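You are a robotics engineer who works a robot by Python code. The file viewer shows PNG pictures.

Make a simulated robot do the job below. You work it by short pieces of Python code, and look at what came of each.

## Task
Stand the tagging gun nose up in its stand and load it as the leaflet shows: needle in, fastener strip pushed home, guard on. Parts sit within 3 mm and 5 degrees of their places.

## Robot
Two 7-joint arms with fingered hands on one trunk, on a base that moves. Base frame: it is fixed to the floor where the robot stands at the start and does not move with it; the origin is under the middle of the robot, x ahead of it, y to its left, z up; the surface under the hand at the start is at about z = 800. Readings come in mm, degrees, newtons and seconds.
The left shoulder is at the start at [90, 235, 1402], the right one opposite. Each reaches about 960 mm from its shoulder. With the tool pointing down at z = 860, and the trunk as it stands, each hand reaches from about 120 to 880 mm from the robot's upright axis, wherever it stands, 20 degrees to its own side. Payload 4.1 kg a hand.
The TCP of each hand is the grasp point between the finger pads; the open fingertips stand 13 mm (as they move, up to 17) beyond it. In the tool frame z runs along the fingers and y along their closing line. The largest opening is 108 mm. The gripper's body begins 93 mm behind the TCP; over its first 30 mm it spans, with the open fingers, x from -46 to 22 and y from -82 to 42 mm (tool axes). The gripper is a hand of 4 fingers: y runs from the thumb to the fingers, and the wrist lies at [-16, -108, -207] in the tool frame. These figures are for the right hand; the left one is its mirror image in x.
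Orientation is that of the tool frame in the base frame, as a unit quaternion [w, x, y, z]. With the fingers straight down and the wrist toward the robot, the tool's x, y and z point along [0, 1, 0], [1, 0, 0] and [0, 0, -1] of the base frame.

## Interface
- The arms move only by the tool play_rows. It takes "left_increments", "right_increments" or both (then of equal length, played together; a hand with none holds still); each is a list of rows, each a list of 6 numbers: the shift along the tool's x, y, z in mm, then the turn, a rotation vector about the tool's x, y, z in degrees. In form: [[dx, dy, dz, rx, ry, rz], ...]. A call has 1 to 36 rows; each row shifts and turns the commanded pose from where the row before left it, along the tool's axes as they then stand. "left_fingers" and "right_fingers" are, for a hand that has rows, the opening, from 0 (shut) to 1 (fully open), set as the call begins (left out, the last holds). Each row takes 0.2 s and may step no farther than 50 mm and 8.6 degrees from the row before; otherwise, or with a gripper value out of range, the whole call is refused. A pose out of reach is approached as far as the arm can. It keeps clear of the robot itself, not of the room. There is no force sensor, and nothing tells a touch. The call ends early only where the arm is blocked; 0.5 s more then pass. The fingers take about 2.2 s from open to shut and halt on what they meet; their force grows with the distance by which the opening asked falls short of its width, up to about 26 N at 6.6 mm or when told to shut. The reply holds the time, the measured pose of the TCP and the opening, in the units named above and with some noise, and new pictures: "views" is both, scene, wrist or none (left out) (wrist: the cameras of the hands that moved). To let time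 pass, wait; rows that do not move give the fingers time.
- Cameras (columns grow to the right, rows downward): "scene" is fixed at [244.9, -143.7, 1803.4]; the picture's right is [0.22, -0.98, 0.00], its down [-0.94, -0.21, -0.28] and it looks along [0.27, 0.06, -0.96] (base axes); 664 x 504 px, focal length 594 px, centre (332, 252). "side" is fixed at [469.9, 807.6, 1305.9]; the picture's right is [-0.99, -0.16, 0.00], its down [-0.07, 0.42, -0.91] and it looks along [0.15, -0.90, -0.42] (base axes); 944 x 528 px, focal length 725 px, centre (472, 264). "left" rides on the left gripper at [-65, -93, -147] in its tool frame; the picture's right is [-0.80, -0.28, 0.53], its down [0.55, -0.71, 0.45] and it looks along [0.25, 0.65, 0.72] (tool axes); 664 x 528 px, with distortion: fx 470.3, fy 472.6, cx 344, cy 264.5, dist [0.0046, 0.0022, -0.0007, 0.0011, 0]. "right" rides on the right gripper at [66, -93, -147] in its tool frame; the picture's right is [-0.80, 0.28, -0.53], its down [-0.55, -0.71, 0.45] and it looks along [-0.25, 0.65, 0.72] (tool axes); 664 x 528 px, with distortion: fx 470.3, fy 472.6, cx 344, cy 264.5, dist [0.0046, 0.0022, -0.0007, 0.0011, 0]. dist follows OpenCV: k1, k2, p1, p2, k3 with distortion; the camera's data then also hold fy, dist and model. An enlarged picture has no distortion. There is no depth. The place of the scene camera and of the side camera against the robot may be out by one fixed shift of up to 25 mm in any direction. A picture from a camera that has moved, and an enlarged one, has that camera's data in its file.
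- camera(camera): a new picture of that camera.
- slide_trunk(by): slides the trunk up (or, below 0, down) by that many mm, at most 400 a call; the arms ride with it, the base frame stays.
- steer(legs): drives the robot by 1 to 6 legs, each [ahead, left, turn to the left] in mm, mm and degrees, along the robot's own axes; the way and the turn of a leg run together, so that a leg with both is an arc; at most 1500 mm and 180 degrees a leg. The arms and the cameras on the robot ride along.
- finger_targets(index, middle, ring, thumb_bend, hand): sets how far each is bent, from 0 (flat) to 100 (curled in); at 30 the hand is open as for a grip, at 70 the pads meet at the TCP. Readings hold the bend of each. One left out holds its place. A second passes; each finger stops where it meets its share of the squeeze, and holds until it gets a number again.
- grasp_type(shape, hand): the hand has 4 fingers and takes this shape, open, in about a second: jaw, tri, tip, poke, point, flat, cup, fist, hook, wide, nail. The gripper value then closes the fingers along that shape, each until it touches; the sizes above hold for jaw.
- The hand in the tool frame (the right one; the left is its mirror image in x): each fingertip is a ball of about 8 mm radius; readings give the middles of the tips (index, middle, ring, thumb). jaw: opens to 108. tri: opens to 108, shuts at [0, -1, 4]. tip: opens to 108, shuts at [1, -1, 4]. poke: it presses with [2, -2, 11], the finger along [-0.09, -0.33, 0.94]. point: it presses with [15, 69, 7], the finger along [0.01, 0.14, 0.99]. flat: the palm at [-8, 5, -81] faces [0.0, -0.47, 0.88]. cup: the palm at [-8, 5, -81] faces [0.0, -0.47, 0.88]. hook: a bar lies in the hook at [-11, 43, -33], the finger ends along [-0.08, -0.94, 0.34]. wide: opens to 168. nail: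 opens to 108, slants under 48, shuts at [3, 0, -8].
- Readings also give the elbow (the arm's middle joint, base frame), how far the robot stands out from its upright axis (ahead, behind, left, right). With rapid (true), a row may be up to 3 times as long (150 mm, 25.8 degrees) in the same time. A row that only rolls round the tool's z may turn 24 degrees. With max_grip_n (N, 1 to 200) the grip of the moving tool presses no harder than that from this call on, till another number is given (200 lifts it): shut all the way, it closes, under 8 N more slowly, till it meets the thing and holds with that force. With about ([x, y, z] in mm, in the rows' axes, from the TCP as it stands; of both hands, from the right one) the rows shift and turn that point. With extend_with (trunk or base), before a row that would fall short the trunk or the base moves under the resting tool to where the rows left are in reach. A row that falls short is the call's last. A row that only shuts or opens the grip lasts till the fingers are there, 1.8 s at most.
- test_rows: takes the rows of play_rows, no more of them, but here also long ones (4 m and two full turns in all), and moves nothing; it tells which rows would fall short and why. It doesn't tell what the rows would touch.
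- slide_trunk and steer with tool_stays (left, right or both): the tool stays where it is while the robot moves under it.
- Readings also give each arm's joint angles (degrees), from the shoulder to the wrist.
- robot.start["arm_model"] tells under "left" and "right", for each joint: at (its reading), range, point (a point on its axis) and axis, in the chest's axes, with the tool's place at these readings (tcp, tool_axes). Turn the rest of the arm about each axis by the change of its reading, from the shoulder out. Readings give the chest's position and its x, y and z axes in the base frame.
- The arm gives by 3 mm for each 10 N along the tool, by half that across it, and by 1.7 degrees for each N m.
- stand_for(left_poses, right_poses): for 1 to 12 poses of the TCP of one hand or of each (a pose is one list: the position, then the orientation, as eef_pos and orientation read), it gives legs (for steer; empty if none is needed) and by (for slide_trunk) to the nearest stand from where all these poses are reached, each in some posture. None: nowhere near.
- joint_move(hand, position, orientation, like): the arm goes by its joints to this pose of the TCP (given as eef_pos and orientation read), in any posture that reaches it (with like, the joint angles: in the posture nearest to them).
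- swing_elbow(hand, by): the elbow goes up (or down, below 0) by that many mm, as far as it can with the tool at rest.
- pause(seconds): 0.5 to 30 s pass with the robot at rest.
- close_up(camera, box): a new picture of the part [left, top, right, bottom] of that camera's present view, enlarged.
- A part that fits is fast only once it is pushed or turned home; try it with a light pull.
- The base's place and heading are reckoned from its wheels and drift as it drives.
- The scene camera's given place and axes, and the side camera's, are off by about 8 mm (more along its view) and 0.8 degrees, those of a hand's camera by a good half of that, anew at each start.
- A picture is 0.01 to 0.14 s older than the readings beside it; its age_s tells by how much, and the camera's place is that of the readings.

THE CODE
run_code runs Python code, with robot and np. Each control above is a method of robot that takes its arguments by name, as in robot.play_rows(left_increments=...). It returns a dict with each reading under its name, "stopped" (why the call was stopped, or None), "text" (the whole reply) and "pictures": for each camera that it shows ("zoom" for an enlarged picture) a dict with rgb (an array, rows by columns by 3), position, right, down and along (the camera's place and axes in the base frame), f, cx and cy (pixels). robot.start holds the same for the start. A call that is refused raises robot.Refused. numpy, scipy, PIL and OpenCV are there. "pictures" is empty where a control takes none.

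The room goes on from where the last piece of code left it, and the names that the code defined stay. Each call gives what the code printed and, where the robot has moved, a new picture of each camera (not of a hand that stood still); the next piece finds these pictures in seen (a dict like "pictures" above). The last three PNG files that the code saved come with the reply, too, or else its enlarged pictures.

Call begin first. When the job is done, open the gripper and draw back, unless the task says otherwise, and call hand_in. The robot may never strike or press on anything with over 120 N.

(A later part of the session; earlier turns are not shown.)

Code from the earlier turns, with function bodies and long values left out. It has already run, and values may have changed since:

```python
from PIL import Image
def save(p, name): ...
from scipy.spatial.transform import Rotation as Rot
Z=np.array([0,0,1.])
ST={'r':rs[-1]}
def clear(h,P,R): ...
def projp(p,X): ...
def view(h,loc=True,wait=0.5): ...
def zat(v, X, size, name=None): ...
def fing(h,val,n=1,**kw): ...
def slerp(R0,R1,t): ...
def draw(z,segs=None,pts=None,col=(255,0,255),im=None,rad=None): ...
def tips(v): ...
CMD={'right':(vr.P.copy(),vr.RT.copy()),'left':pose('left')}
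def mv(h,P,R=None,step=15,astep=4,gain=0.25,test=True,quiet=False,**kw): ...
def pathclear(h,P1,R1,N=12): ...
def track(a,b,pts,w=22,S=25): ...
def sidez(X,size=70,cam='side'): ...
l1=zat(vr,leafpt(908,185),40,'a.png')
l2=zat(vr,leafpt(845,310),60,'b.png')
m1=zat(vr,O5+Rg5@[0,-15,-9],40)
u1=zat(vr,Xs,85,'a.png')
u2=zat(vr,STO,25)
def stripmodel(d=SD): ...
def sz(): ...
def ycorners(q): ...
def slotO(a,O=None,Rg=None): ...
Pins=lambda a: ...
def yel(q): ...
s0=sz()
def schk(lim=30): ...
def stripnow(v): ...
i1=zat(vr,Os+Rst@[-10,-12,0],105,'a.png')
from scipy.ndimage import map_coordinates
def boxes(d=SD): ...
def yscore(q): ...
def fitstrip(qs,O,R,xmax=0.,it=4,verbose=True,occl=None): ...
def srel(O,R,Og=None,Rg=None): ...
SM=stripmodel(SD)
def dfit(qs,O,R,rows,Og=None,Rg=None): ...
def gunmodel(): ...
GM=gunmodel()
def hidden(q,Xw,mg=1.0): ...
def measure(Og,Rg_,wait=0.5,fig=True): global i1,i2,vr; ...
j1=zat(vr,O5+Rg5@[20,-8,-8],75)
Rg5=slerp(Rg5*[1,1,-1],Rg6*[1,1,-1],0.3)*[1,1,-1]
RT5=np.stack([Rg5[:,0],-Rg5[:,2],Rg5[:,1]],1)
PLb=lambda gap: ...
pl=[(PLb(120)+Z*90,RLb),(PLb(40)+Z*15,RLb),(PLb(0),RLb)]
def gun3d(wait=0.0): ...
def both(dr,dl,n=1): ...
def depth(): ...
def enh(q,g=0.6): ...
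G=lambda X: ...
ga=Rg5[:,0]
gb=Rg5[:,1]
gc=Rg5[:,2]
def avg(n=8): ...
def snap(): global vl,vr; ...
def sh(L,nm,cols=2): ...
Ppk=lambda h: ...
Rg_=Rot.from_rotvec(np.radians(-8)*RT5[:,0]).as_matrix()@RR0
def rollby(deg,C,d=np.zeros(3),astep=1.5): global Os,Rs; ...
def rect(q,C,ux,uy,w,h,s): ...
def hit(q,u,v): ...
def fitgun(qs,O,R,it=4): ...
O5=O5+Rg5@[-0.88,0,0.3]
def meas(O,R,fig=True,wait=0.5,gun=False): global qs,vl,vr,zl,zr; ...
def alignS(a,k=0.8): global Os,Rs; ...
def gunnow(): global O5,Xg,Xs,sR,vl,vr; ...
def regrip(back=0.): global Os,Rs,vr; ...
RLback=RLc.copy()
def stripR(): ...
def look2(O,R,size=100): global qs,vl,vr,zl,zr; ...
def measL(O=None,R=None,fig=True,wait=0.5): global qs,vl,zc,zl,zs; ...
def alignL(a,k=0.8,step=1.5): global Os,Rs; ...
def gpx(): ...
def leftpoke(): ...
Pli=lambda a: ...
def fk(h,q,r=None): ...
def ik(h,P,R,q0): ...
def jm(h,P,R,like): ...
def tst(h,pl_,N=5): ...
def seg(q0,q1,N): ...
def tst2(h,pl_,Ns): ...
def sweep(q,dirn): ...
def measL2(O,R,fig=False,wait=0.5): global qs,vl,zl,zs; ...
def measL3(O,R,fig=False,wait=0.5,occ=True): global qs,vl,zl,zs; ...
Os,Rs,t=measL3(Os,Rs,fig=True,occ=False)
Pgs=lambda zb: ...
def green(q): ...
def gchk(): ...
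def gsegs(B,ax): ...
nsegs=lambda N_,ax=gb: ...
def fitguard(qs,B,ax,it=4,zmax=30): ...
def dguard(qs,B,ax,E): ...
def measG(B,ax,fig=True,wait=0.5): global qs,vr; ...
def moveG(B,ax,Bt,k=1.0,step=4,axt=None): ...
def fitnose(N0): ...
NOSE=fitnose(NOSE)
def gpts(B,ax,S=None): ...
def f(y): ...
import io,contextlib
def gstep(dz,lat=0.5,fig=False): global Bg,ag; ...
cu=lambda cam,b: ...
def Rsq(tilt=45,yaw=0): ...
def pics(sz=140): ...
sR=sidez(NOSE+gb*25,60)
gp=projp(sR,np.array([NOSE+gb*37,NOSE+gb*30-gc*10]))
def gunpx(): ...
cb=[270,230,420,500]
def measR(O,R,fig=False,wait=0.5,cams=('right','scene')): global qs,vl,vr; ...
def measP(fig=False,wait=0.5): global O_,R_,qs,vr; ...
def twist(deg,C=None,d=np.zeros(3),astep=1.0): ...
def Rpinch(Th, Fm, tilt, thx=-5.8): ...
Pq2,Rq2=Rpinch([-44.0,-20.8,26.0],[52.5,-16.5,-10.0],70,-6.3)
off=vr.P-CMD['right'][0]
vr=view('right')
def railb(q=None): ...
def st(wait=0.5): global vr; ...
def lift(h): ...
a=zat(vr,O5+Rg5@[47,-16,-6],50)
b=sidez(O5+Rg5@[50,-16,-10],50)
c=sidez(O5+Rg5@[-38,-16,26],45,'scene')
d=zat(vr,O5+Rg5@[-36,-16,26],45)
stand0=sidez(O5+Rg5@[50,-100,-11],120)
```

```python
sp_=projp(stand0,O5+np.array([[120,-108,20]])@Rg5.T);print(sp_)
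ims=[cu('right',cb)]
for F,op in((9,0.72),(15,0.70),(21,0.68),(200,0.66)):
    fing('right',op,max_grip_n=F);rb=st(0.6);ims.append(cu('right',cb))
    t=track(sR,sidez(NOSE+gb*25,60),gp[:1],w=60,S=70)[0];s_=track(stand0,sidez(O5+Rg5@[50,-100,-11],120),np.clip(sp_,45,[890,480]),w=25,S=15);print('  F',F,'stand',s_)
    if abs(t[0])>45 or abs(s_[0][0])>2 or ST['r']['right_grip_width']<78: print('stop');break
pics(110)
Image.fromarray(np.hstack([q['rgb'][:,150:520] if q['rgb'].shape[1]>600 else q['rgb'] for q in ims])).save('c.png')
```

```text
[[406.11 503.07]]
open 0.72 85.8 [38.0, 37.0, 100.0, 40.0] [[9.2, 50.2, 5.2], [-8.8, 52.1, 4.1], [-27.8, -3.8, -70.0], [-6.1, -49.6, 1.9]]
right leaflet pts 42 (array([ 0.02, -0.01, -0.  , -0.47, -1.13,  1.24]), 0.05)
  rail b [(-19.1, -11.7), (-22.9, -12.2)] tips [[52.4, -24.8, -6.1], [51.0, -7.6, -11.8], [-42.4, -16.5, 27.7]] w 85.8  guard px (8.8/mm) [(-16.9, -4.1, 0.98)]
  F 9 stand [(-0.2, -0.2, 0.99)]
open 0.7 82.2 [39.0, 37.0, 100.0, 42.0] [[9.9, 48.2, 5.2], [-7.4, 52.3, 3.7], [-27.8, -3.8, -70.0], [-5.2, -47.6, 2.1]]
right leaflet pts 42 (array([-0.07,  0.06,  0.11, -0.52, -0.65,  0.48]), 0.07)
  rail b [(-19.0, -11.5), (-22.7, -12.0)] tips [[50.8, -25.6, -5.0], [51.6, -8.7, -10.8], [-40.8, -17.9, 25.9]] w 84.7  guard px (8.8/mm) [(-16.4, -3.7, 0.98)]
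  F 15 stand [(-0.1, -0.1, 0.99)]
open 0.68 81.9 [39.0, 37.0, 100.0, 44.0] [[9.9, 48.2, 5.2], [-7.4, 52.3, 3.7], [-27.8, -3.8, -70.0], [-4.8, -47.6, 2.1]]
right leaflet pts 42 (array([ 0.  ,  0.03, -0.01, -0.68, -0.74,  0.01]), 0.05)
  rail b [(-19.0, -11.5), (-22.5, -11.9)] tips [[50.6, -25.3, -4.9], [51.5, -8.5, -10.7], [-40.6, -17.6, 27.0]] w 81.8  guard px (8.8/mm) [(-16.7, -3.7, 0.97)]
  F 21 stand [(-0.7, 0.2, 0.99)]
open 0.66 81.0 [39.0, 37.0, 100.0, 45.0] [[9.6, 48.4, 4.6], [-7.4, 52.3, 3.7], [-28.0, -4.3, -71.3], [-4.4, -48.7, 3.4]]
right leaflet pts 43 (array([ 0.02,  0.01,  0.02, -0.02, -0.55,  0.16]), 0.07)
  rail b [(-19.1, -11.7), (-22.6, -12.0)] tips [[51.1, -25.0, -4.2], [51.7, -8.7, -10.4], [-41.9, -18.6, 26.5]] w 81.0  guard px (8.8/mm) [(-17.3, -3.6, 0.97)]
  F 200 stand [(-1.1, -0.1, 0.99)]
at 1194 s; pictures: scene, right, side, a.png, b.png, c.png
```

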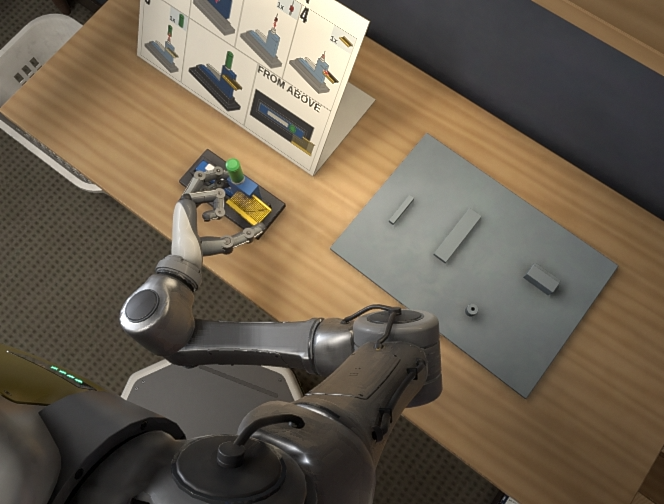

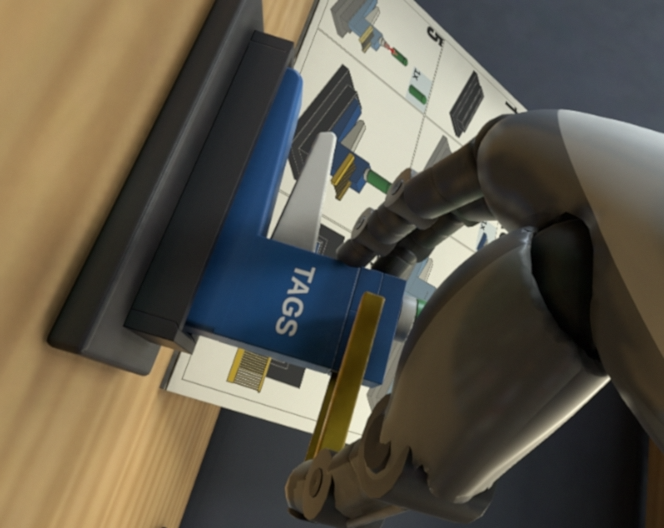

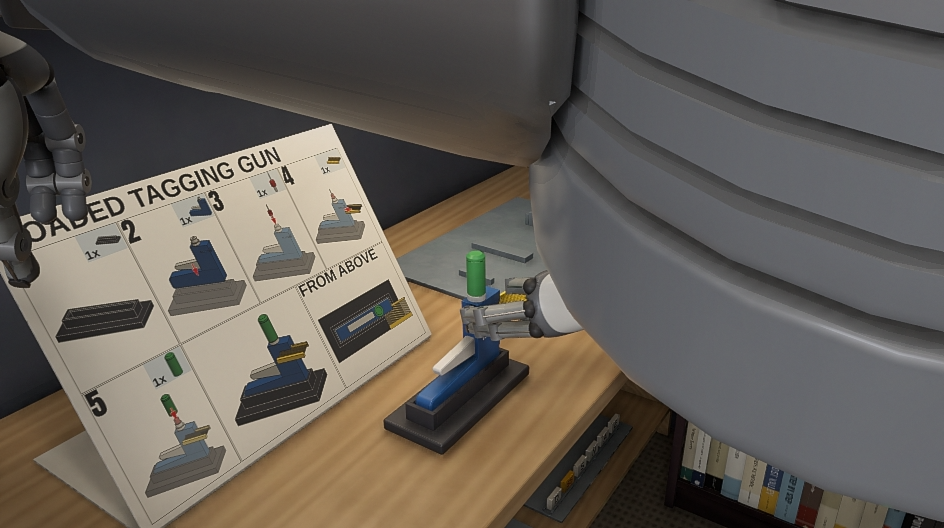

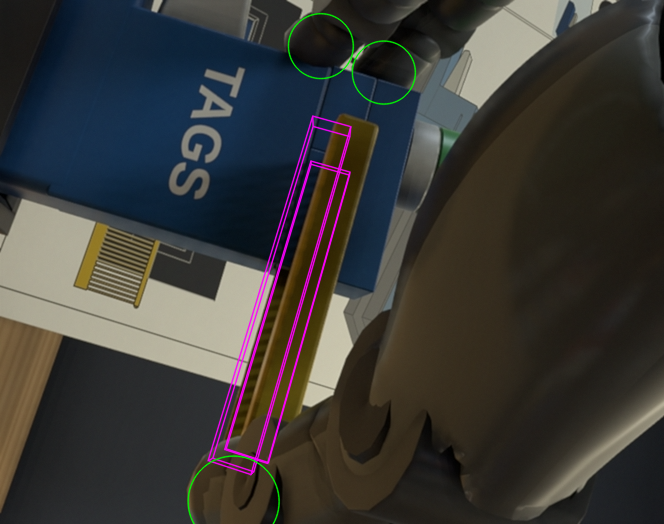

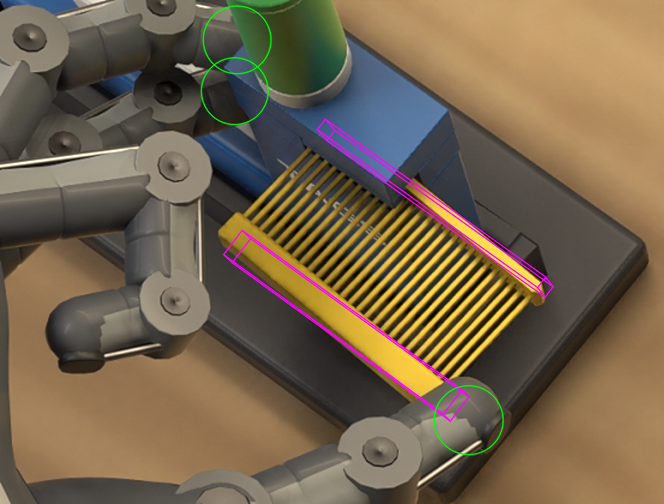

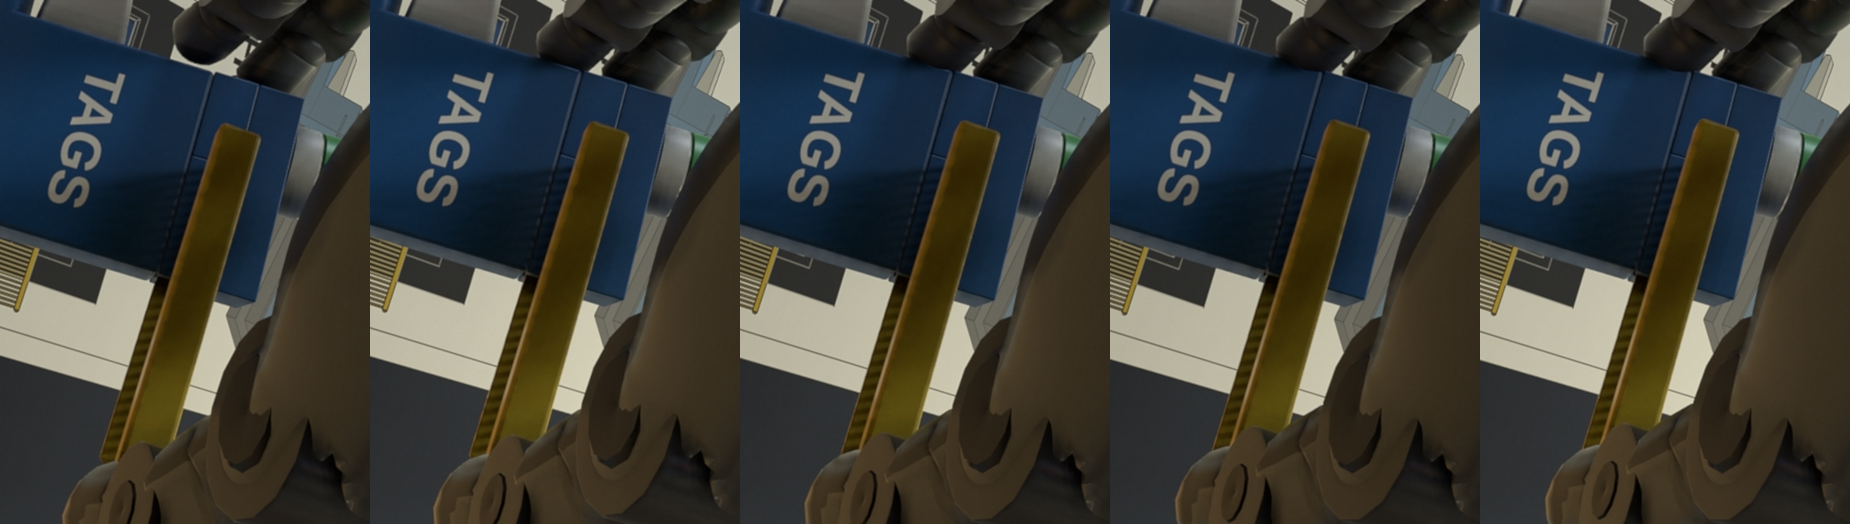

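```python
fing('right',0.74,max_grip_n=6);rb=st()
fing('right',0.95);rb=st(1.0);pics(110)
```

```text
open 0.74 81.3 [40.0, 38.0, 95.0, 40.0] [[10.4, 48.1, 3.4], [-8.9, 50.3, 4.1], [-27.0, -6.8, -60.0], [-6.7, -51.2, 2.5]]
right leaflet pts 39 (array([-0.04,  0.07,  0.07,  0.14, -1.17,  0.28]), 0.06)
  rail b [(-18.9, -11.2), (-22.6, -11.9)] tips [[50.9, -24.0, -4.2], [49.0, -7.1, -10.2], [-43.6, -16.3, 27.7]] w 83.0  guard px (8.8/mm) [(-6.5, -10.7, 0.93)]
open 0.95 102.8 [31.0, 32.0, 95.0, 33.0] [[9.8, 59.3, 4.4], [-9.6, 58.4, 4.7], [-27.0, -6.8, -60.0], [-7.2, -57.9, 2.9]]
right leaflet pts 40 (array([ 0.  ,  0.03,  0.06,  0.11, -0.75, -0.2 ]), 0.06)
  rail b [(-24.2, -16.7), (-24.6, -14.8)] tips [[61.5, -24.6, -8.7], [56.7, -6.8, -15.0], [-50.3, -16.7, 29.7]] w 103.0  guard px (8.8/mm) [(-0.7, 1.6, 0.98)]
at 1199 s; pictures: scene, right, side, a.png, b.png, c.png
```

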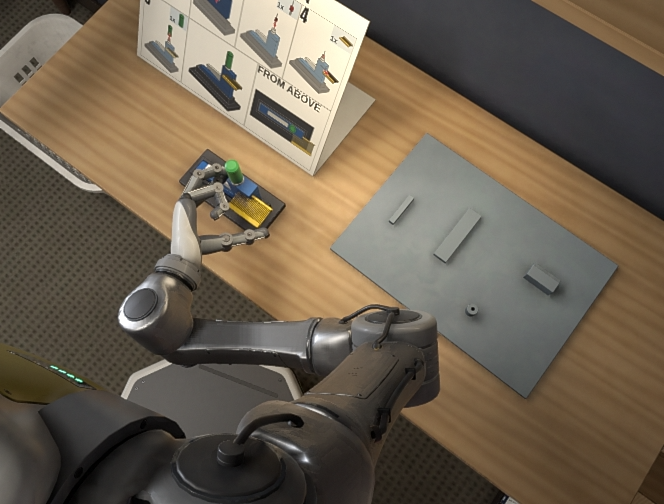

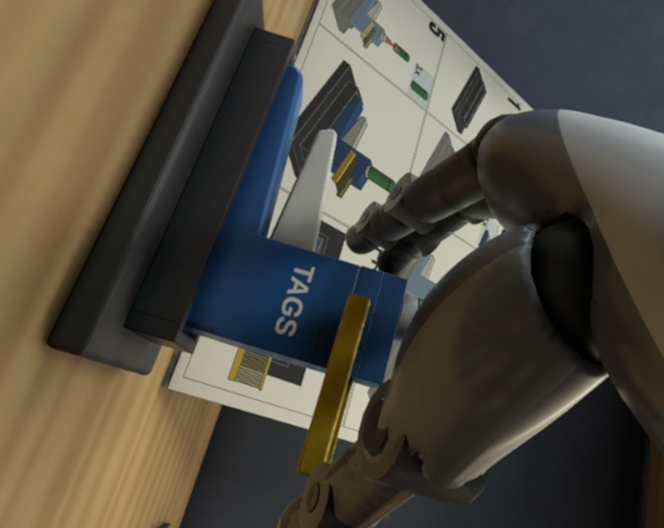

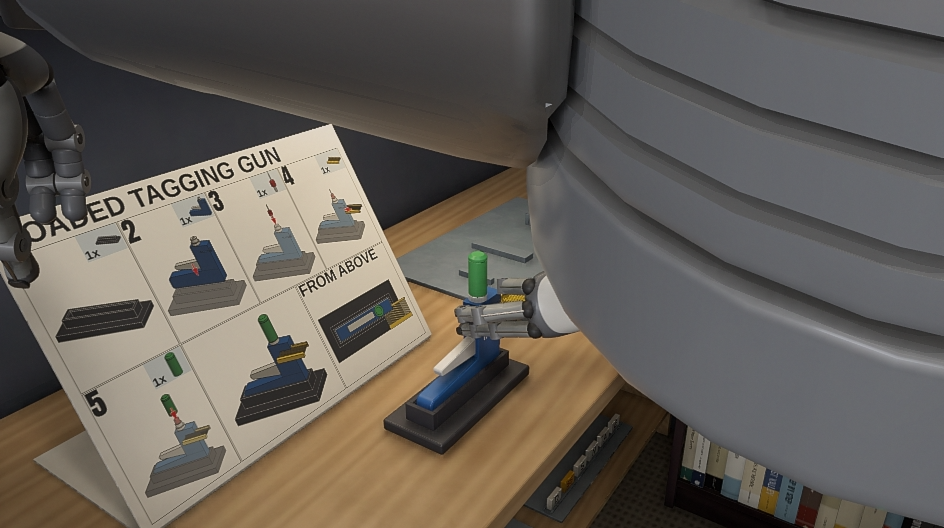

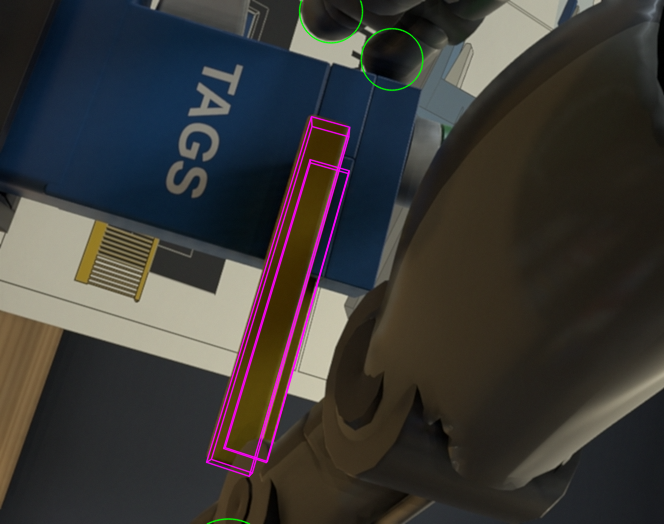

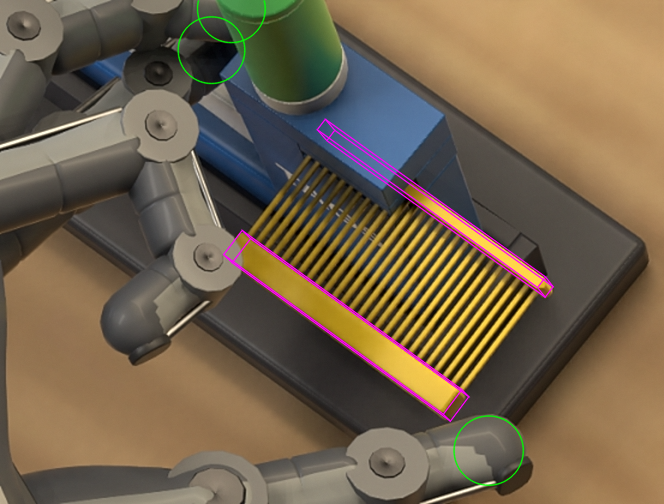

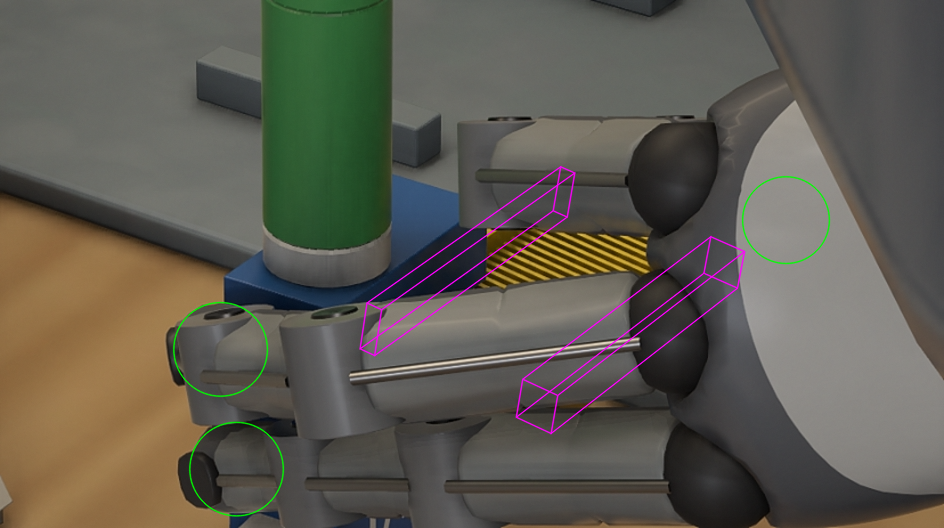

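```python
L=[(k,v) for k,v in list(globals().items()) if isinstance(v,dict) and 'rgb' in v and 'position' in v]
Ly=[(k,v,int((yscore(v)>8).sum())) for k,v in L];print([(k,s) for k,v,s in Ly if s>3000])
sh([u1,u2,s0,i1],'a.png');sh([j1,l1,l2,m1],'b.png')
```

```text
[('z1', 23036), ('z2', 7796), ('g1', 11975), ('g2', 18267), ('s3', 11275), ('a', 15170), ('b', 12541), ('sd0', 3762), ('c', 41813), ('d', 34661), ('G1', 11975), ('G2', 18267), ('zA3', 105073), ('zs', 61382), ('k1', 55795), ('k2', 70914), ('k3', 91612), ('c1', 88613), ('c2', 59730), ('c3', 128238), ('zz', 23328), ('a2', 118506), ('qq', 13181), ('n1', 5731), ('n2', 3951), ('f1', 39833), ('sg0', 48486), ('t1', 95531), ('t2', 130971), ('u1', 68504), ('u2', 129019), ('u2b', 23514), ('s0', 103697), ('i1', 42803), ('i2', 57068), ('j1', 26216), ('j2', 52873), ('GR', 12870), ('GRp', 12870), ('LR', 117556), ('LRp', 117556), ('sT', 5810), ('a0', 115876), ('a1', 117033), ('zl', 6299), ('zr', 13094), ('n3', 35127), ('e_', 25785), ('sR', 8929), ('g0', 69104), ('f0', 42683), ('g1_', 57691), ('qr', 119624), ('qr2', 89926), ('t3', 82438), ('qz', 8377), ('qc', 9445)]
at 1199 s; pictures: a.png, b.png
```

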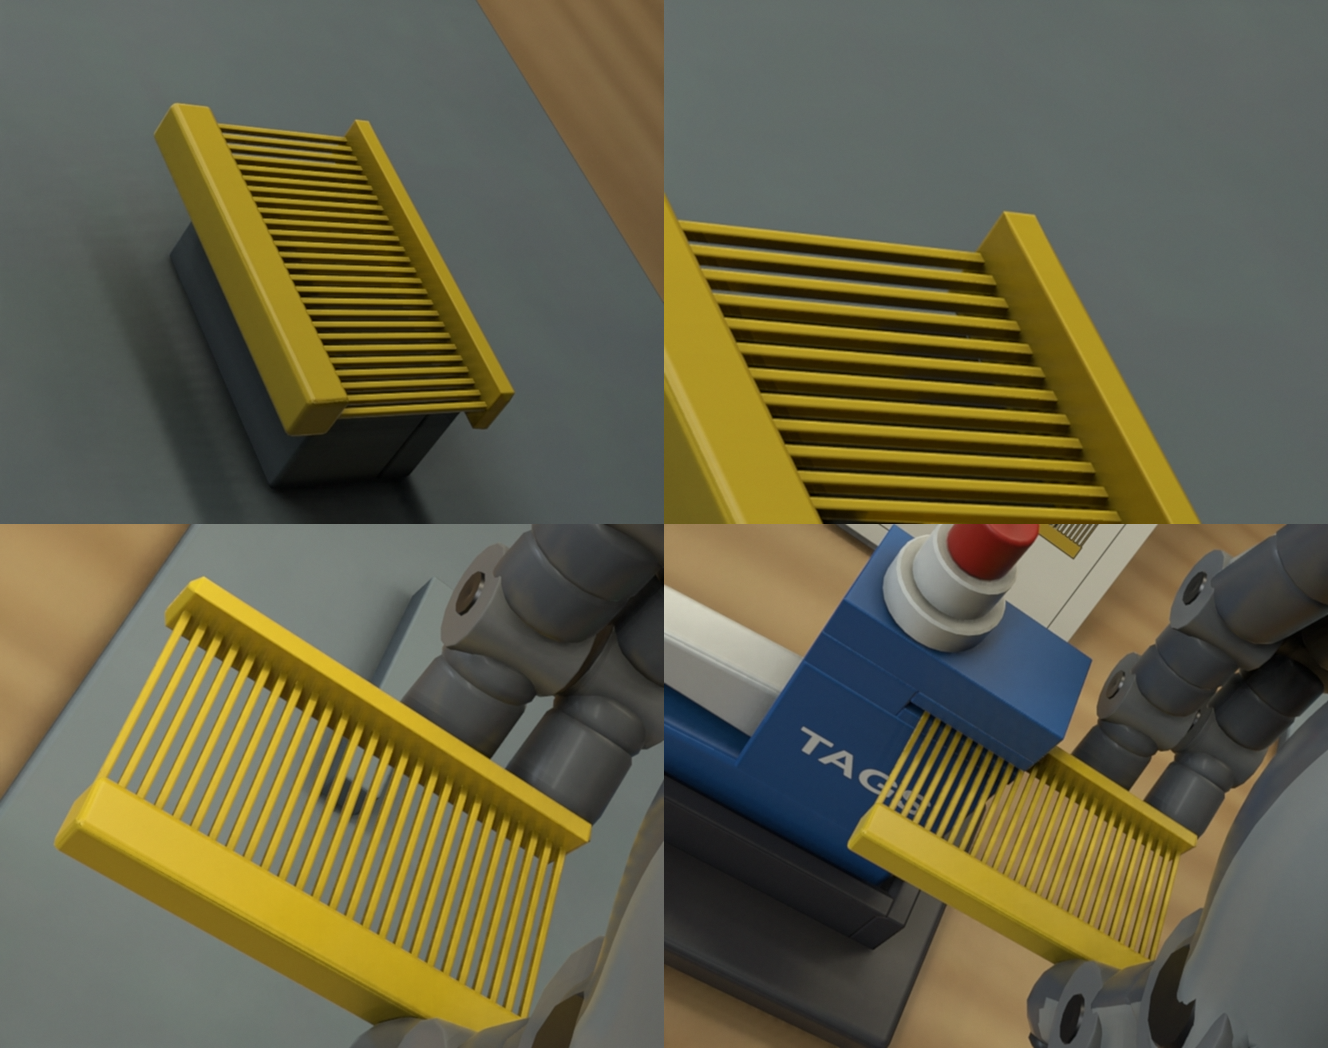

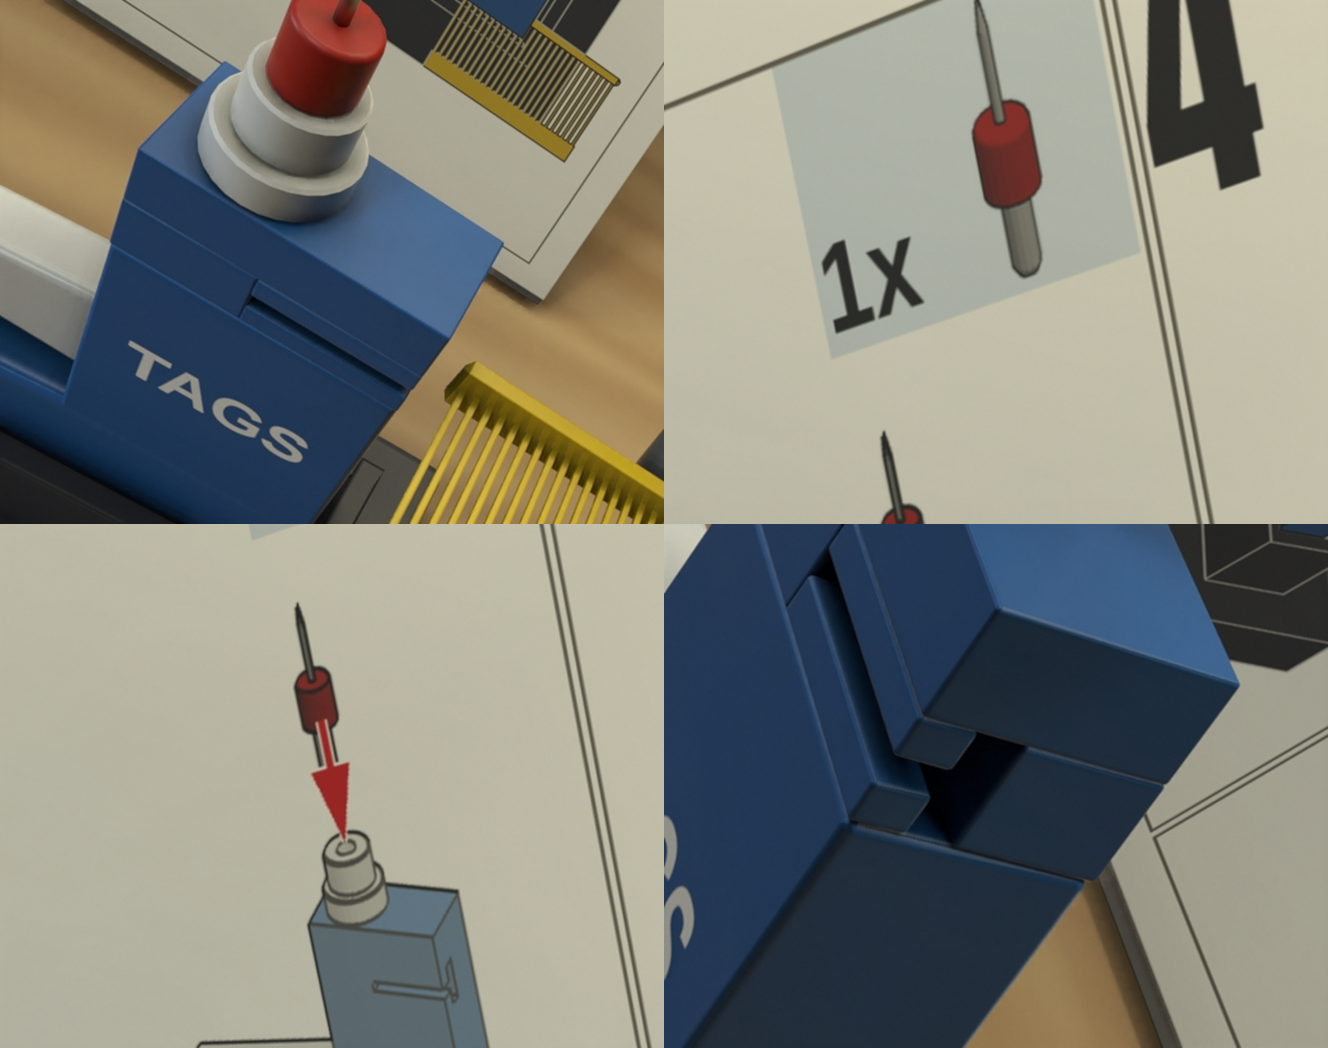

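```python
P,R=CMD['right']
Pq=O5+Rg5@[-24,-15.6,9]
tst('right',[(P-R[:,2]*70,R),(O5+Rg5@[-40,60,75],slerp(R,Rg_,0.4)),(Pq-ga*70+Z*70,Rg_),(Pq-ga*25+Z*35,Rg_),(Pq,Rg_)],7)
mv('right',P-R[:,2]*70,gain=0,step=7)
fing('right',0.5,max_grip_n=6)
mv('right',O5+Rg5@[-40,60,75],slerp(R,Rg_,0.4),gain=0)
mv('right',Pq-ga*70+Z*70,Rg_,gain=0)
gunpx()
Rlg=RLback.copy()
TL=np.array([[-9.5,18,4.2],[9.5,18,4.2],[1.5,-18.5,3]])
def Rleft(tilt,yaw=0):
    t=np.radians(tilt);z=-np.cos(t)*ga-np.sin(t)*gb;y=-gc;R=np.stack([np.cross(y,z),y,z],1);return Rot.from_rotvec(np.radians(yaw)*gb).as_matrix()@R
Rlg=Rleft(24);Plg=O5+Rg5@[38.5,-17.5,-10.9]-Rlg@[0,0,3.7]
print(np.round(Rg5.T@Rlg,2),G(Plg+TL@Rlg.T),[G(Plg+Rlg@t).tolist() for t in([37,28,-31],[37,-3,-43],[35,-8,-60],[-65,-93,-147])],clear('left',Plg,Rlg))
tst('left',[(pl[0][0]+Z*55,RLback),(Plg-Rlg[:,2]*110,Rlg),(Plg,Rlg)],10)
print(np.round(ik('left',Plg,Rlg,np.array([4,51,-29,127,60,-31,55.]))))
```

```text
right every row is in reach
right fingertips at the last pose, as now bent (base frame): [[590.0, 32.0, 906.0], [581.0, 15.0, 905.0], [506.0, 35.0, 958.0], [480.0, 69.0, 886.0]]
right at [493.5 125.7 923.7] err [4.22 2.84 0.76] [ 0.57 -0.13 -0.05] q [22, 13, -100, 97, -54, -99, 30] w 103.0
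open 0.5 54.7 [49.0, 51.0, 95.0, 50.0] [[9.1, 36.3, 3.9], [-9.4, 34.6, 4.3], [-26.5, -8.2, -59.1], [-3.8, -34.7, 3.7]]
right at [471.7  64.1 975.8] err [5.38 1.73 0.16] [ 0.31 -0.14  0.06] q [6, 15, -81, 114, -60, -98, 37] w 54.0
right at [509.5 -12.3 969.5] err [ 4.88  1.72 -0.74] [ 0.56 -0.46 -0.13] q [-3, 13, -54, 126, -40, -95, 62] w 54.0
  guard px (8.8/mm) [(-0.7, 1.7, 0.98)]
[[ 0.41 -0.   -0.91]
 [-0.91  0.   -0.41]
 [ 0.   -1.   -0.  ]] [[ 34.2  -9.  -28.9]
 [ 41.9 -26.4 -28.9]
 [ 39.7 -18.6   7.6]] [[85.2, -37.2, -38.9], [96.2, -32.3, -7.9], [110.9, -23.6, -2.9], [149.7, 103.2, 82.1]] (np.float64(57.56155428361533), np.float64(43.41674441262637))
left every row is in reach
left fingertips at the last pose, as now bent (base frame): [[604.0, 82.0, 905.0], [607.0, 89.0, 888.0], [605.0, 172.0, 904.0], [546.0, 114.0, 895.0]]
[  9.  32. -44. 104.  78. -25.  22.]
at 1210 s; pictures: scene, right, side, 3652_zoom.png
```

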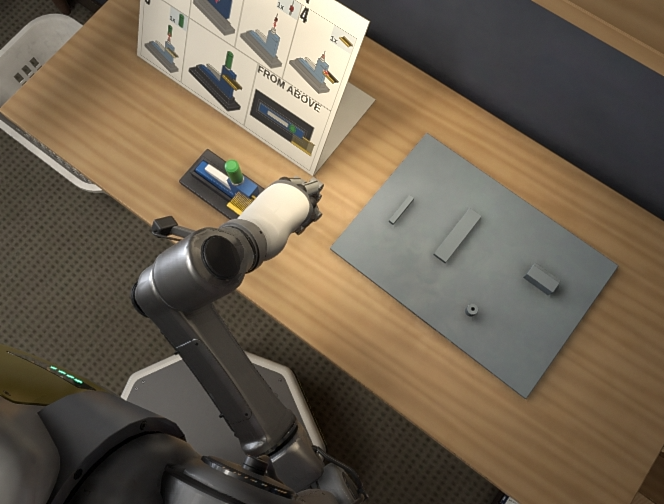

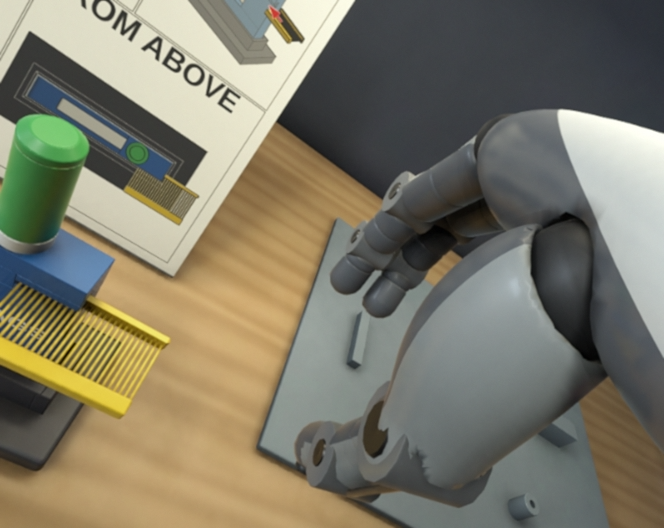

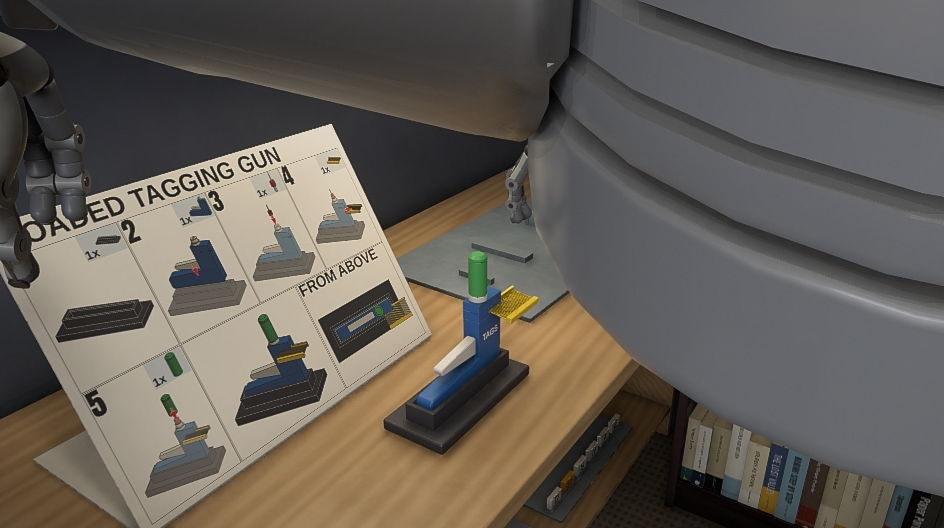

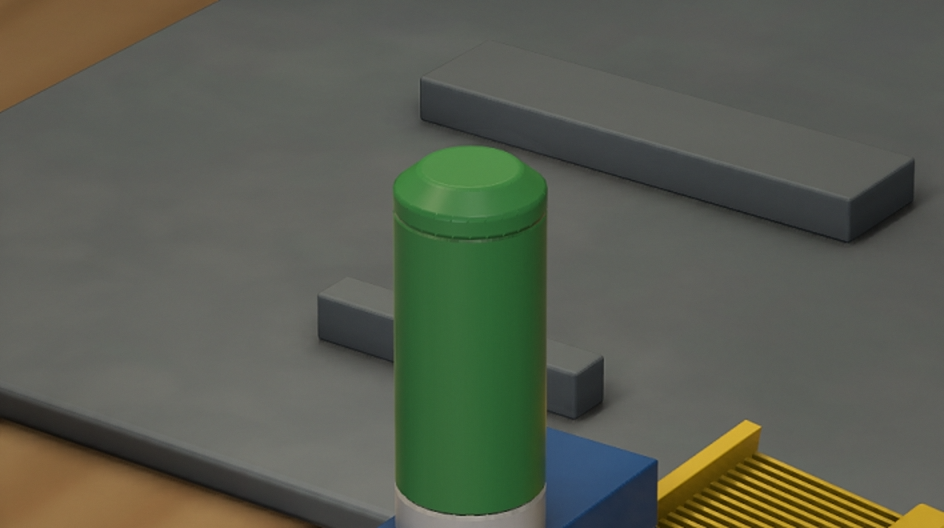

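```python
print(pathclear('left',pl[0][0]+Z*55,RLback))
mv('left',pl[0][0]+Z*55,RLback,gain=0)
fing('left',0.45,max_grip_n=6)
print(pathclear('left',Plg-Rlg[:,2]*110,Rlg))
mv('left',Plg-Rlg[:,2]*110,Rlg,gain=0,step=10)
mv('left',Plg-Rlg[:,2]*35,Rlg,gain=0,step=8)
vl=view('left');vr=view('right',wait=0);print(G(vl.P),G(Plg),G(tips(vl)).tolist(),(vl.P-CMD['left'][0])@Rg5,ST['r']['left_elbow'])
Xg=O5+Rg5@[20,-15,-5];qs=[zat(vl,Xg,100),zat(vr,Xg,100)]
O6,Rg6=fitgun(qs,O5,Rg5)
for q,nm in zip(qs,('a.png','b.png')): Image.fromarray(draw(q,O6+GM@Rg6.T,tips(vl)[[0,1,3]],rad=7.5,col=(0,255,255))).save(nm)
```

```text
[137.81 191.82]
left at [ 625.8  228.2 1048.3] err [-0.33 -0.91  1.3 ] [-0.   -0.02 -0.  ] q [5, 52, -31, 127, 60, -30, 56] w 51.3
open 0.45 48.6 [52.0, 53.0, 97.0, 52.0] [[-9.5, 31.8, 4.8], [10.0, 31.4, 4.3], [26.8, -6.1, -62.6], [3.2, -33.0, 2.6]]
[79.26 88.35]
left at [618.8 193.2 945.9] err [-1.03 -0.01  0.78] [-0.32  0.24  0.13] q [12, 47, -40, 107, 102, -27, 11] w 48.6
left at [591.9 131.  915. ] err [0.12 0.24 0.51] [-0.26  0.09  0.25] q [14, 41, -49, 106, 88, -19, 21] w 48.6
left leaflet pts 40 (array([-0.04, -0.02,  0.02,  0.25,  0.75, -0.18]), 0.07)
right leaflet pts 43 (array([ 0.1 ,  0.04, -0.03,  0.44,  0.06, -0.15]), 0.1)
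[ 74.   -1.2 -11.5] [ 41.9 -16.  -10.9] [[67.0, 5.1, -43.5], [74.2, -12.0, -43.9], [139.9, -2.3, -4.0], [72.8, -5.2, 21.5]] [ 0.16  0.58 -0.55] [355.5, 595.1, 1100.1]
  gun fit n 85 med 0.053 slot shift [ 0.42 -0.12  0.22] rot a,b,c [0.61 0.32 0.17]
at 1221 s; pictures: scene, left, side, a.png, b.png
```

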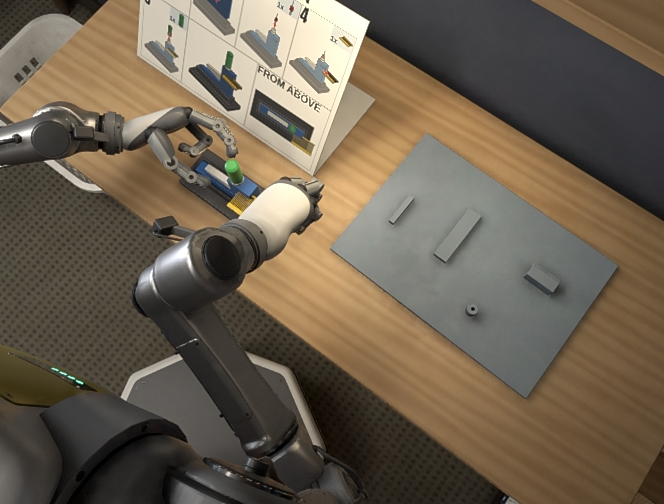

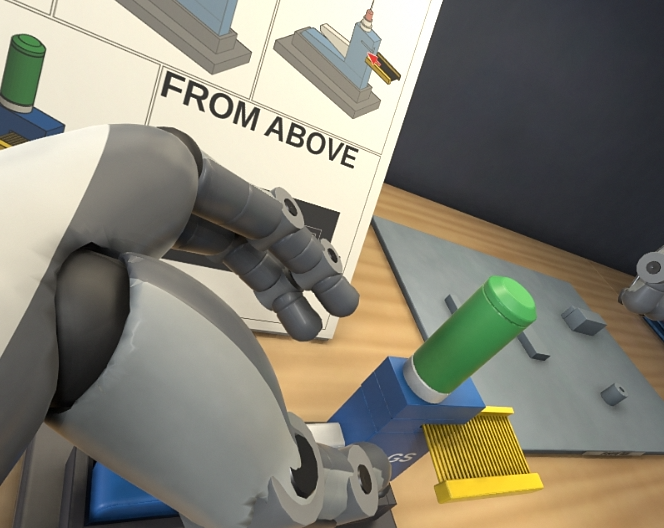

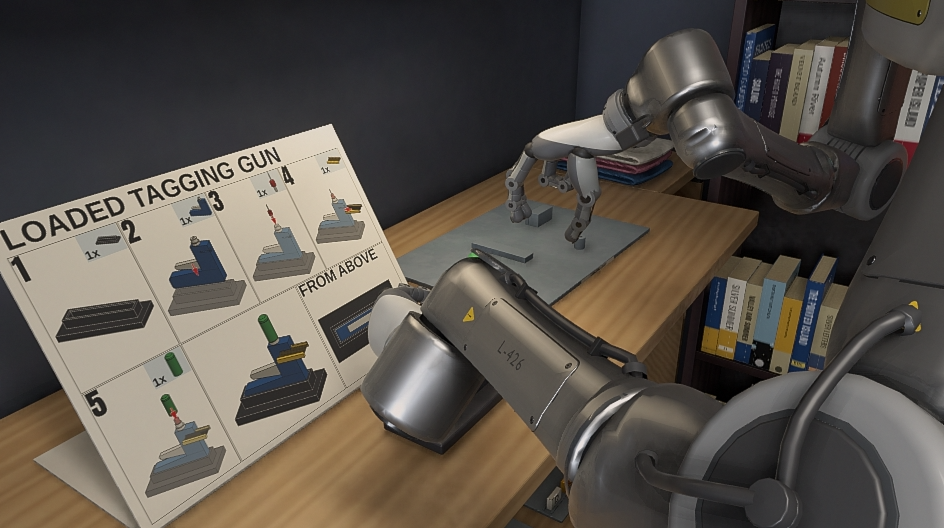

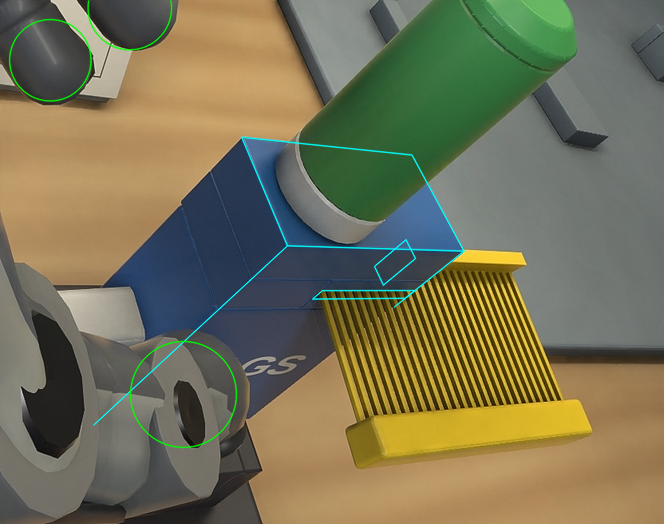

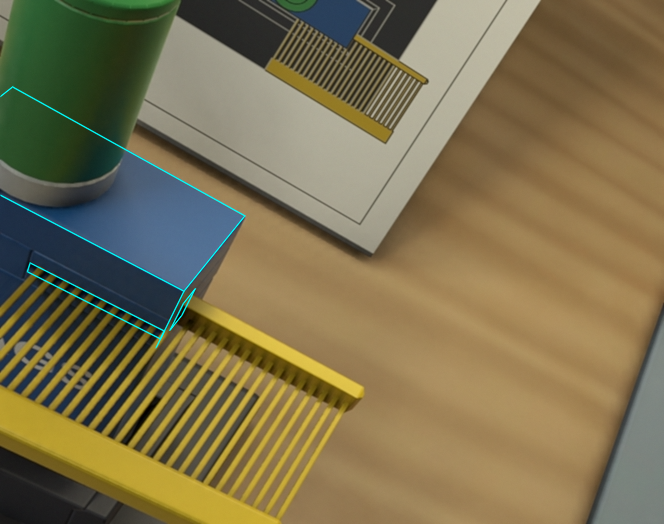

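```python
O5=O5+Rg5@[0.42,0,0.22]
Plg=O5+Rg5@[39.3,-17.5,-10.9]-Rlg@[0,0,3.7]
offl=vl.P-CMD['left'][0]
fing('left',0.33,max_grip_n=6)
mv('left',Plg-offl-Rlg[:,2]*8,Rlg,gain=0,step=5)
vl=view('left');print(G(tips(vl)).tolist());offl=vl.P-CMD['left'][0]
mv('left',Plg-offl,Rlg,gain=0,step=3)
vl=view('left');print(G(tips(vl)).tolist())
Image.fromarray(draw(zat(vl,Xg,100),O5+GM@Rg5.T,tips(vl)[[0,1,3]],rad=7.5,col=(0,255,255))).save('a.png');save(sidez(O5+Rg5@[35,-10,0],130,'scene'),'b.png')
```

```text
open 0.33 38.1 [57.0, 57.0, 95.0, 55.0] [[-8.6, 26.2, 3.7], [9.3, 25.3, 3.7], [27.5, -7.2, -59.9], [1.7, -26.0, 2.9]]
left at [582.6 109.8 903.6] err [1.19 0.24 0.72] [-0.18  0.14  0.19] q [13, 38, -51, 105, 82, -18, 24] w 38.1
left leaflet pts 32 (array([-0.08, -0.06,  0.15, -0.31, -0.41, -0.87]), 0.06)
[[43.0, -6.3, -37.2], [50.4, -24.6, -36.7], [114.8, -13.6, -2.9], [47.8, -15.8, 15.4]]
left at [578.4 103.1 898.7] err [-0.07 -0.04 -0.87] [-0.24  0.11  0.11] q [13, 37, -51, 105, 80, -18, 25] w 38.1
left leaflet pts 27 (array([-0.04, -0.03,  0.08,  0.3 , -0.19,  0.54]), 0.06)
[[35.9, -9.5, -37.0], [43.3, -27.8, -36.5], [107.7, -16.9, -2.9], [40.7, -19.0, 15.6]]
at 1225 s; pictures: scene, left, side, a.png, b.png
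```

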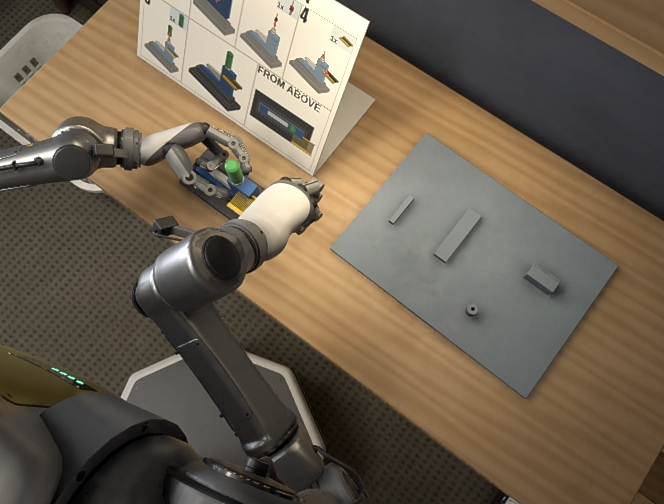

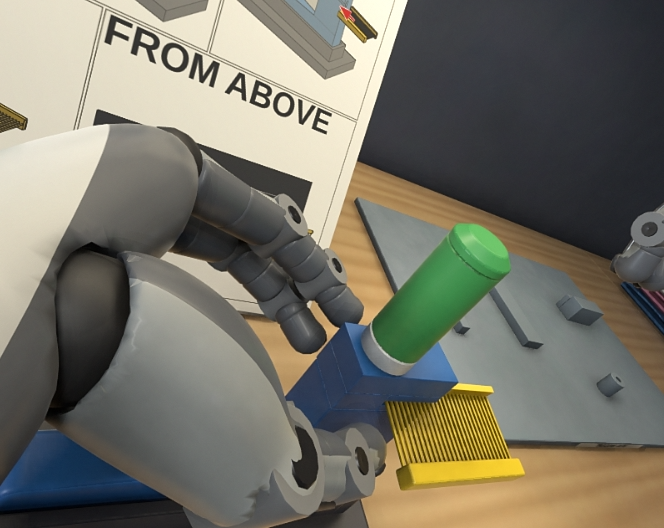

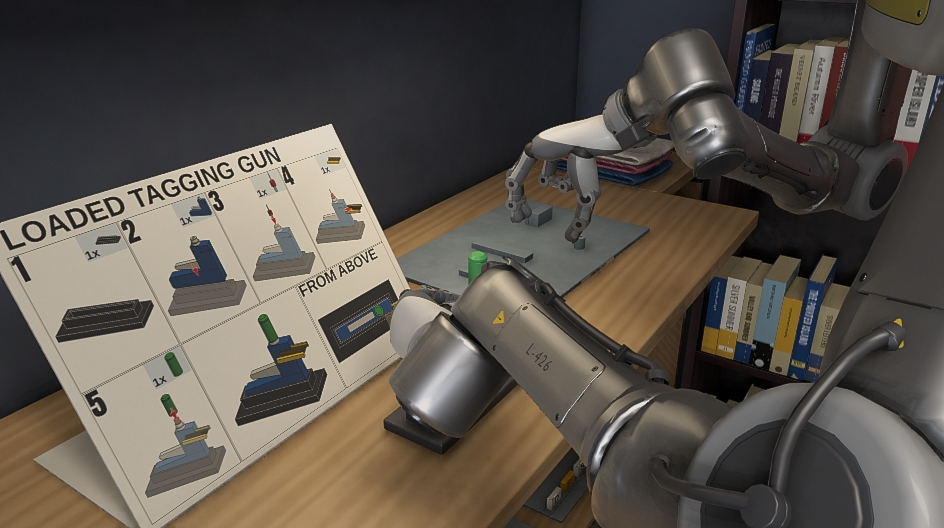

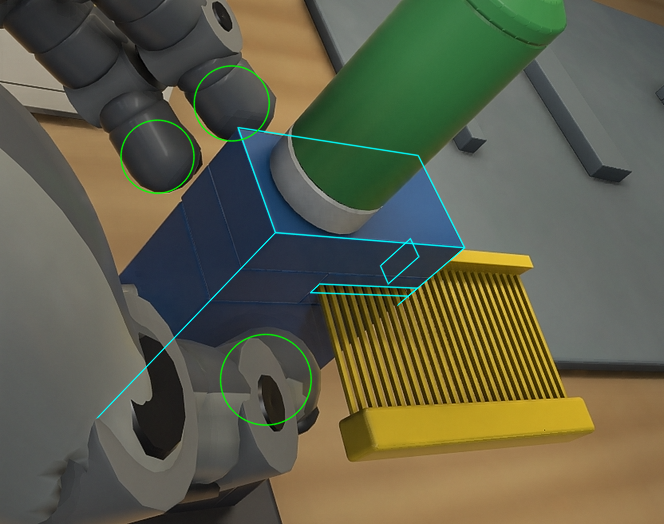

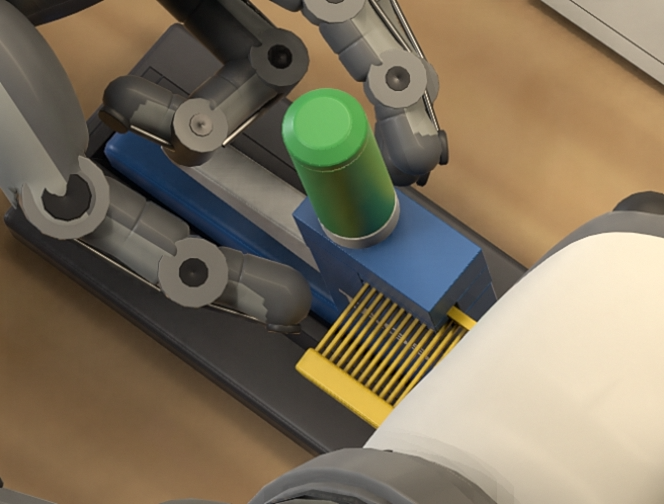

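```python
both(0*ga,-ga*1.5+gb*0.8,1)
fing('left',0.0,max_grip_n=6)
Og,Rgg=O5.copy(),Rg5.copy()
def meas3(fig=False,wait=0.5,alt=()):
    global vr,vl,qs,Os,Rs,Og,Rgg
    vr=view('right',wait=wait);vl=view('left',wait=0)
    Xc=O5+Rg5@[2,-14,4];qs=[zat(vl,Xc,95),zat(vr,Xc,110)]
    with contextlib.redirect_stdout(io.StringIO()): Og,Rgg=fitgun(qs,Og,Rgg)
    best=None
    for O1,R1 in [(Os,Rs),(Os+ga*1.2,Rs),(Os-ga*1.2,Rs),*alt]:
        O2,R2,rows=fitstrip(qs,O1,R1,it=5,verbose=False,occl=lambda qi,bi,X:hidden(qs[qi],O1+R1@X))
        res=np.array([abs((projp(qs[r[0]],O2+R2@r[1])[0]-r[2])@r[3]) for r in rows]);sc=(res<1.5).sum()
        if best is None or sc>best[0]: best=(sc,O2,R2,rows)
    sc,Os,Rs,rows=best
    print('  gun shift',np.round((slotO(12,Og,Rgg)-slotO(12))@Rg5,1),'rot',np.round(np.degrees(Rot.from_matrix(Rgg@Rg5.T).as_rotvec())@Rg5,1),'| n',sc,end='');d,w=srel(Os,Rs,Og,Rgg)
    print('  tips R',G(tips(vr)[[0,1,3]]).tolist(),ST['r']['right_grip_width'],'L',G(tips(vl)[[0,1,3]]).tolist(),ST['r']['left_grip_width'])
    if fig:
        for qi,(q,nm) in enumerate(zip(qs,('a.png','b.png'))): Image.fromarray(draw(q,Og+GM@Rgg.T,col=(0,255,255),im=draw(q,Os+SM@Rs.T))).save(nm)
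    return d,w
_view=view
def view(h,loc=True,wait=0.5):
    with contextlib.redirect_stdout(io.StringIO()): return _view(h,loc,wait)
Os,Rs=slotO(24.8)+gb*0.8,Rot.from_rotvec(np.radians(-7.7)*ga+np.radians(0.8)*RT5[:,1]).as_matrix()@RT5
vr=view('right');off=vr.P-CMD['right'][0]
Pg=O5+Rg5@[-26.5,-15.6,9.0]
mv('right',Pg-off-ga*22+Z*35,Rg_,gain=0,step=10);mv('right',Pg-off-ga*6,Rg_,gain=0,step=7)
meas3(fig=True);print(G(vr.P),G(Pg))
```

```text
open 0.0 17.3 [65.0, 65.0, 98.0, 62.0] [[-9.4, 14.5, 4.5], [9.3, 14.5, 4.5], [26.5, -6.5, -64.4], [1.1, -19.1, 2.8]]
right at [523.2  28.4 935. ] err [ 3.81  1.28 -1.03] [ 0.44 -0.26 -0.14] q [-2, 9, -56, 116, -42, -92, 67] w 54.0
right at [528.9  43.1 900.4] err [ 2.92  1.4  -0.66] [ 0.49 -0.35 -0.04] q [-2, 8, -56, 109, -43, -88, 72] w 54.0
  gun shift [-0.1  0.2  3.1] rot [-1.6  0.2  0.2] | n 69  nose along/out/up [25.12 -0.07  0.96]  rot about e,n,z [-7.89  1.42  0.25]
  tips R [[-24.0, -13.1, -26.1], [-43.2, -13.4, -25.3], [-34.7, -25.0, 42.7]] 54.0 L [[32.7, -8.2, -24.7], [41.8, -24.4, -25.3], [39.5, -16.9, 8.3]] 16.1
[-32.3 -15.3   9.1] [-26.5 -15.6   9. ]
at 1232 s; pictures: scene, right, left, side, a.png, b.png
```

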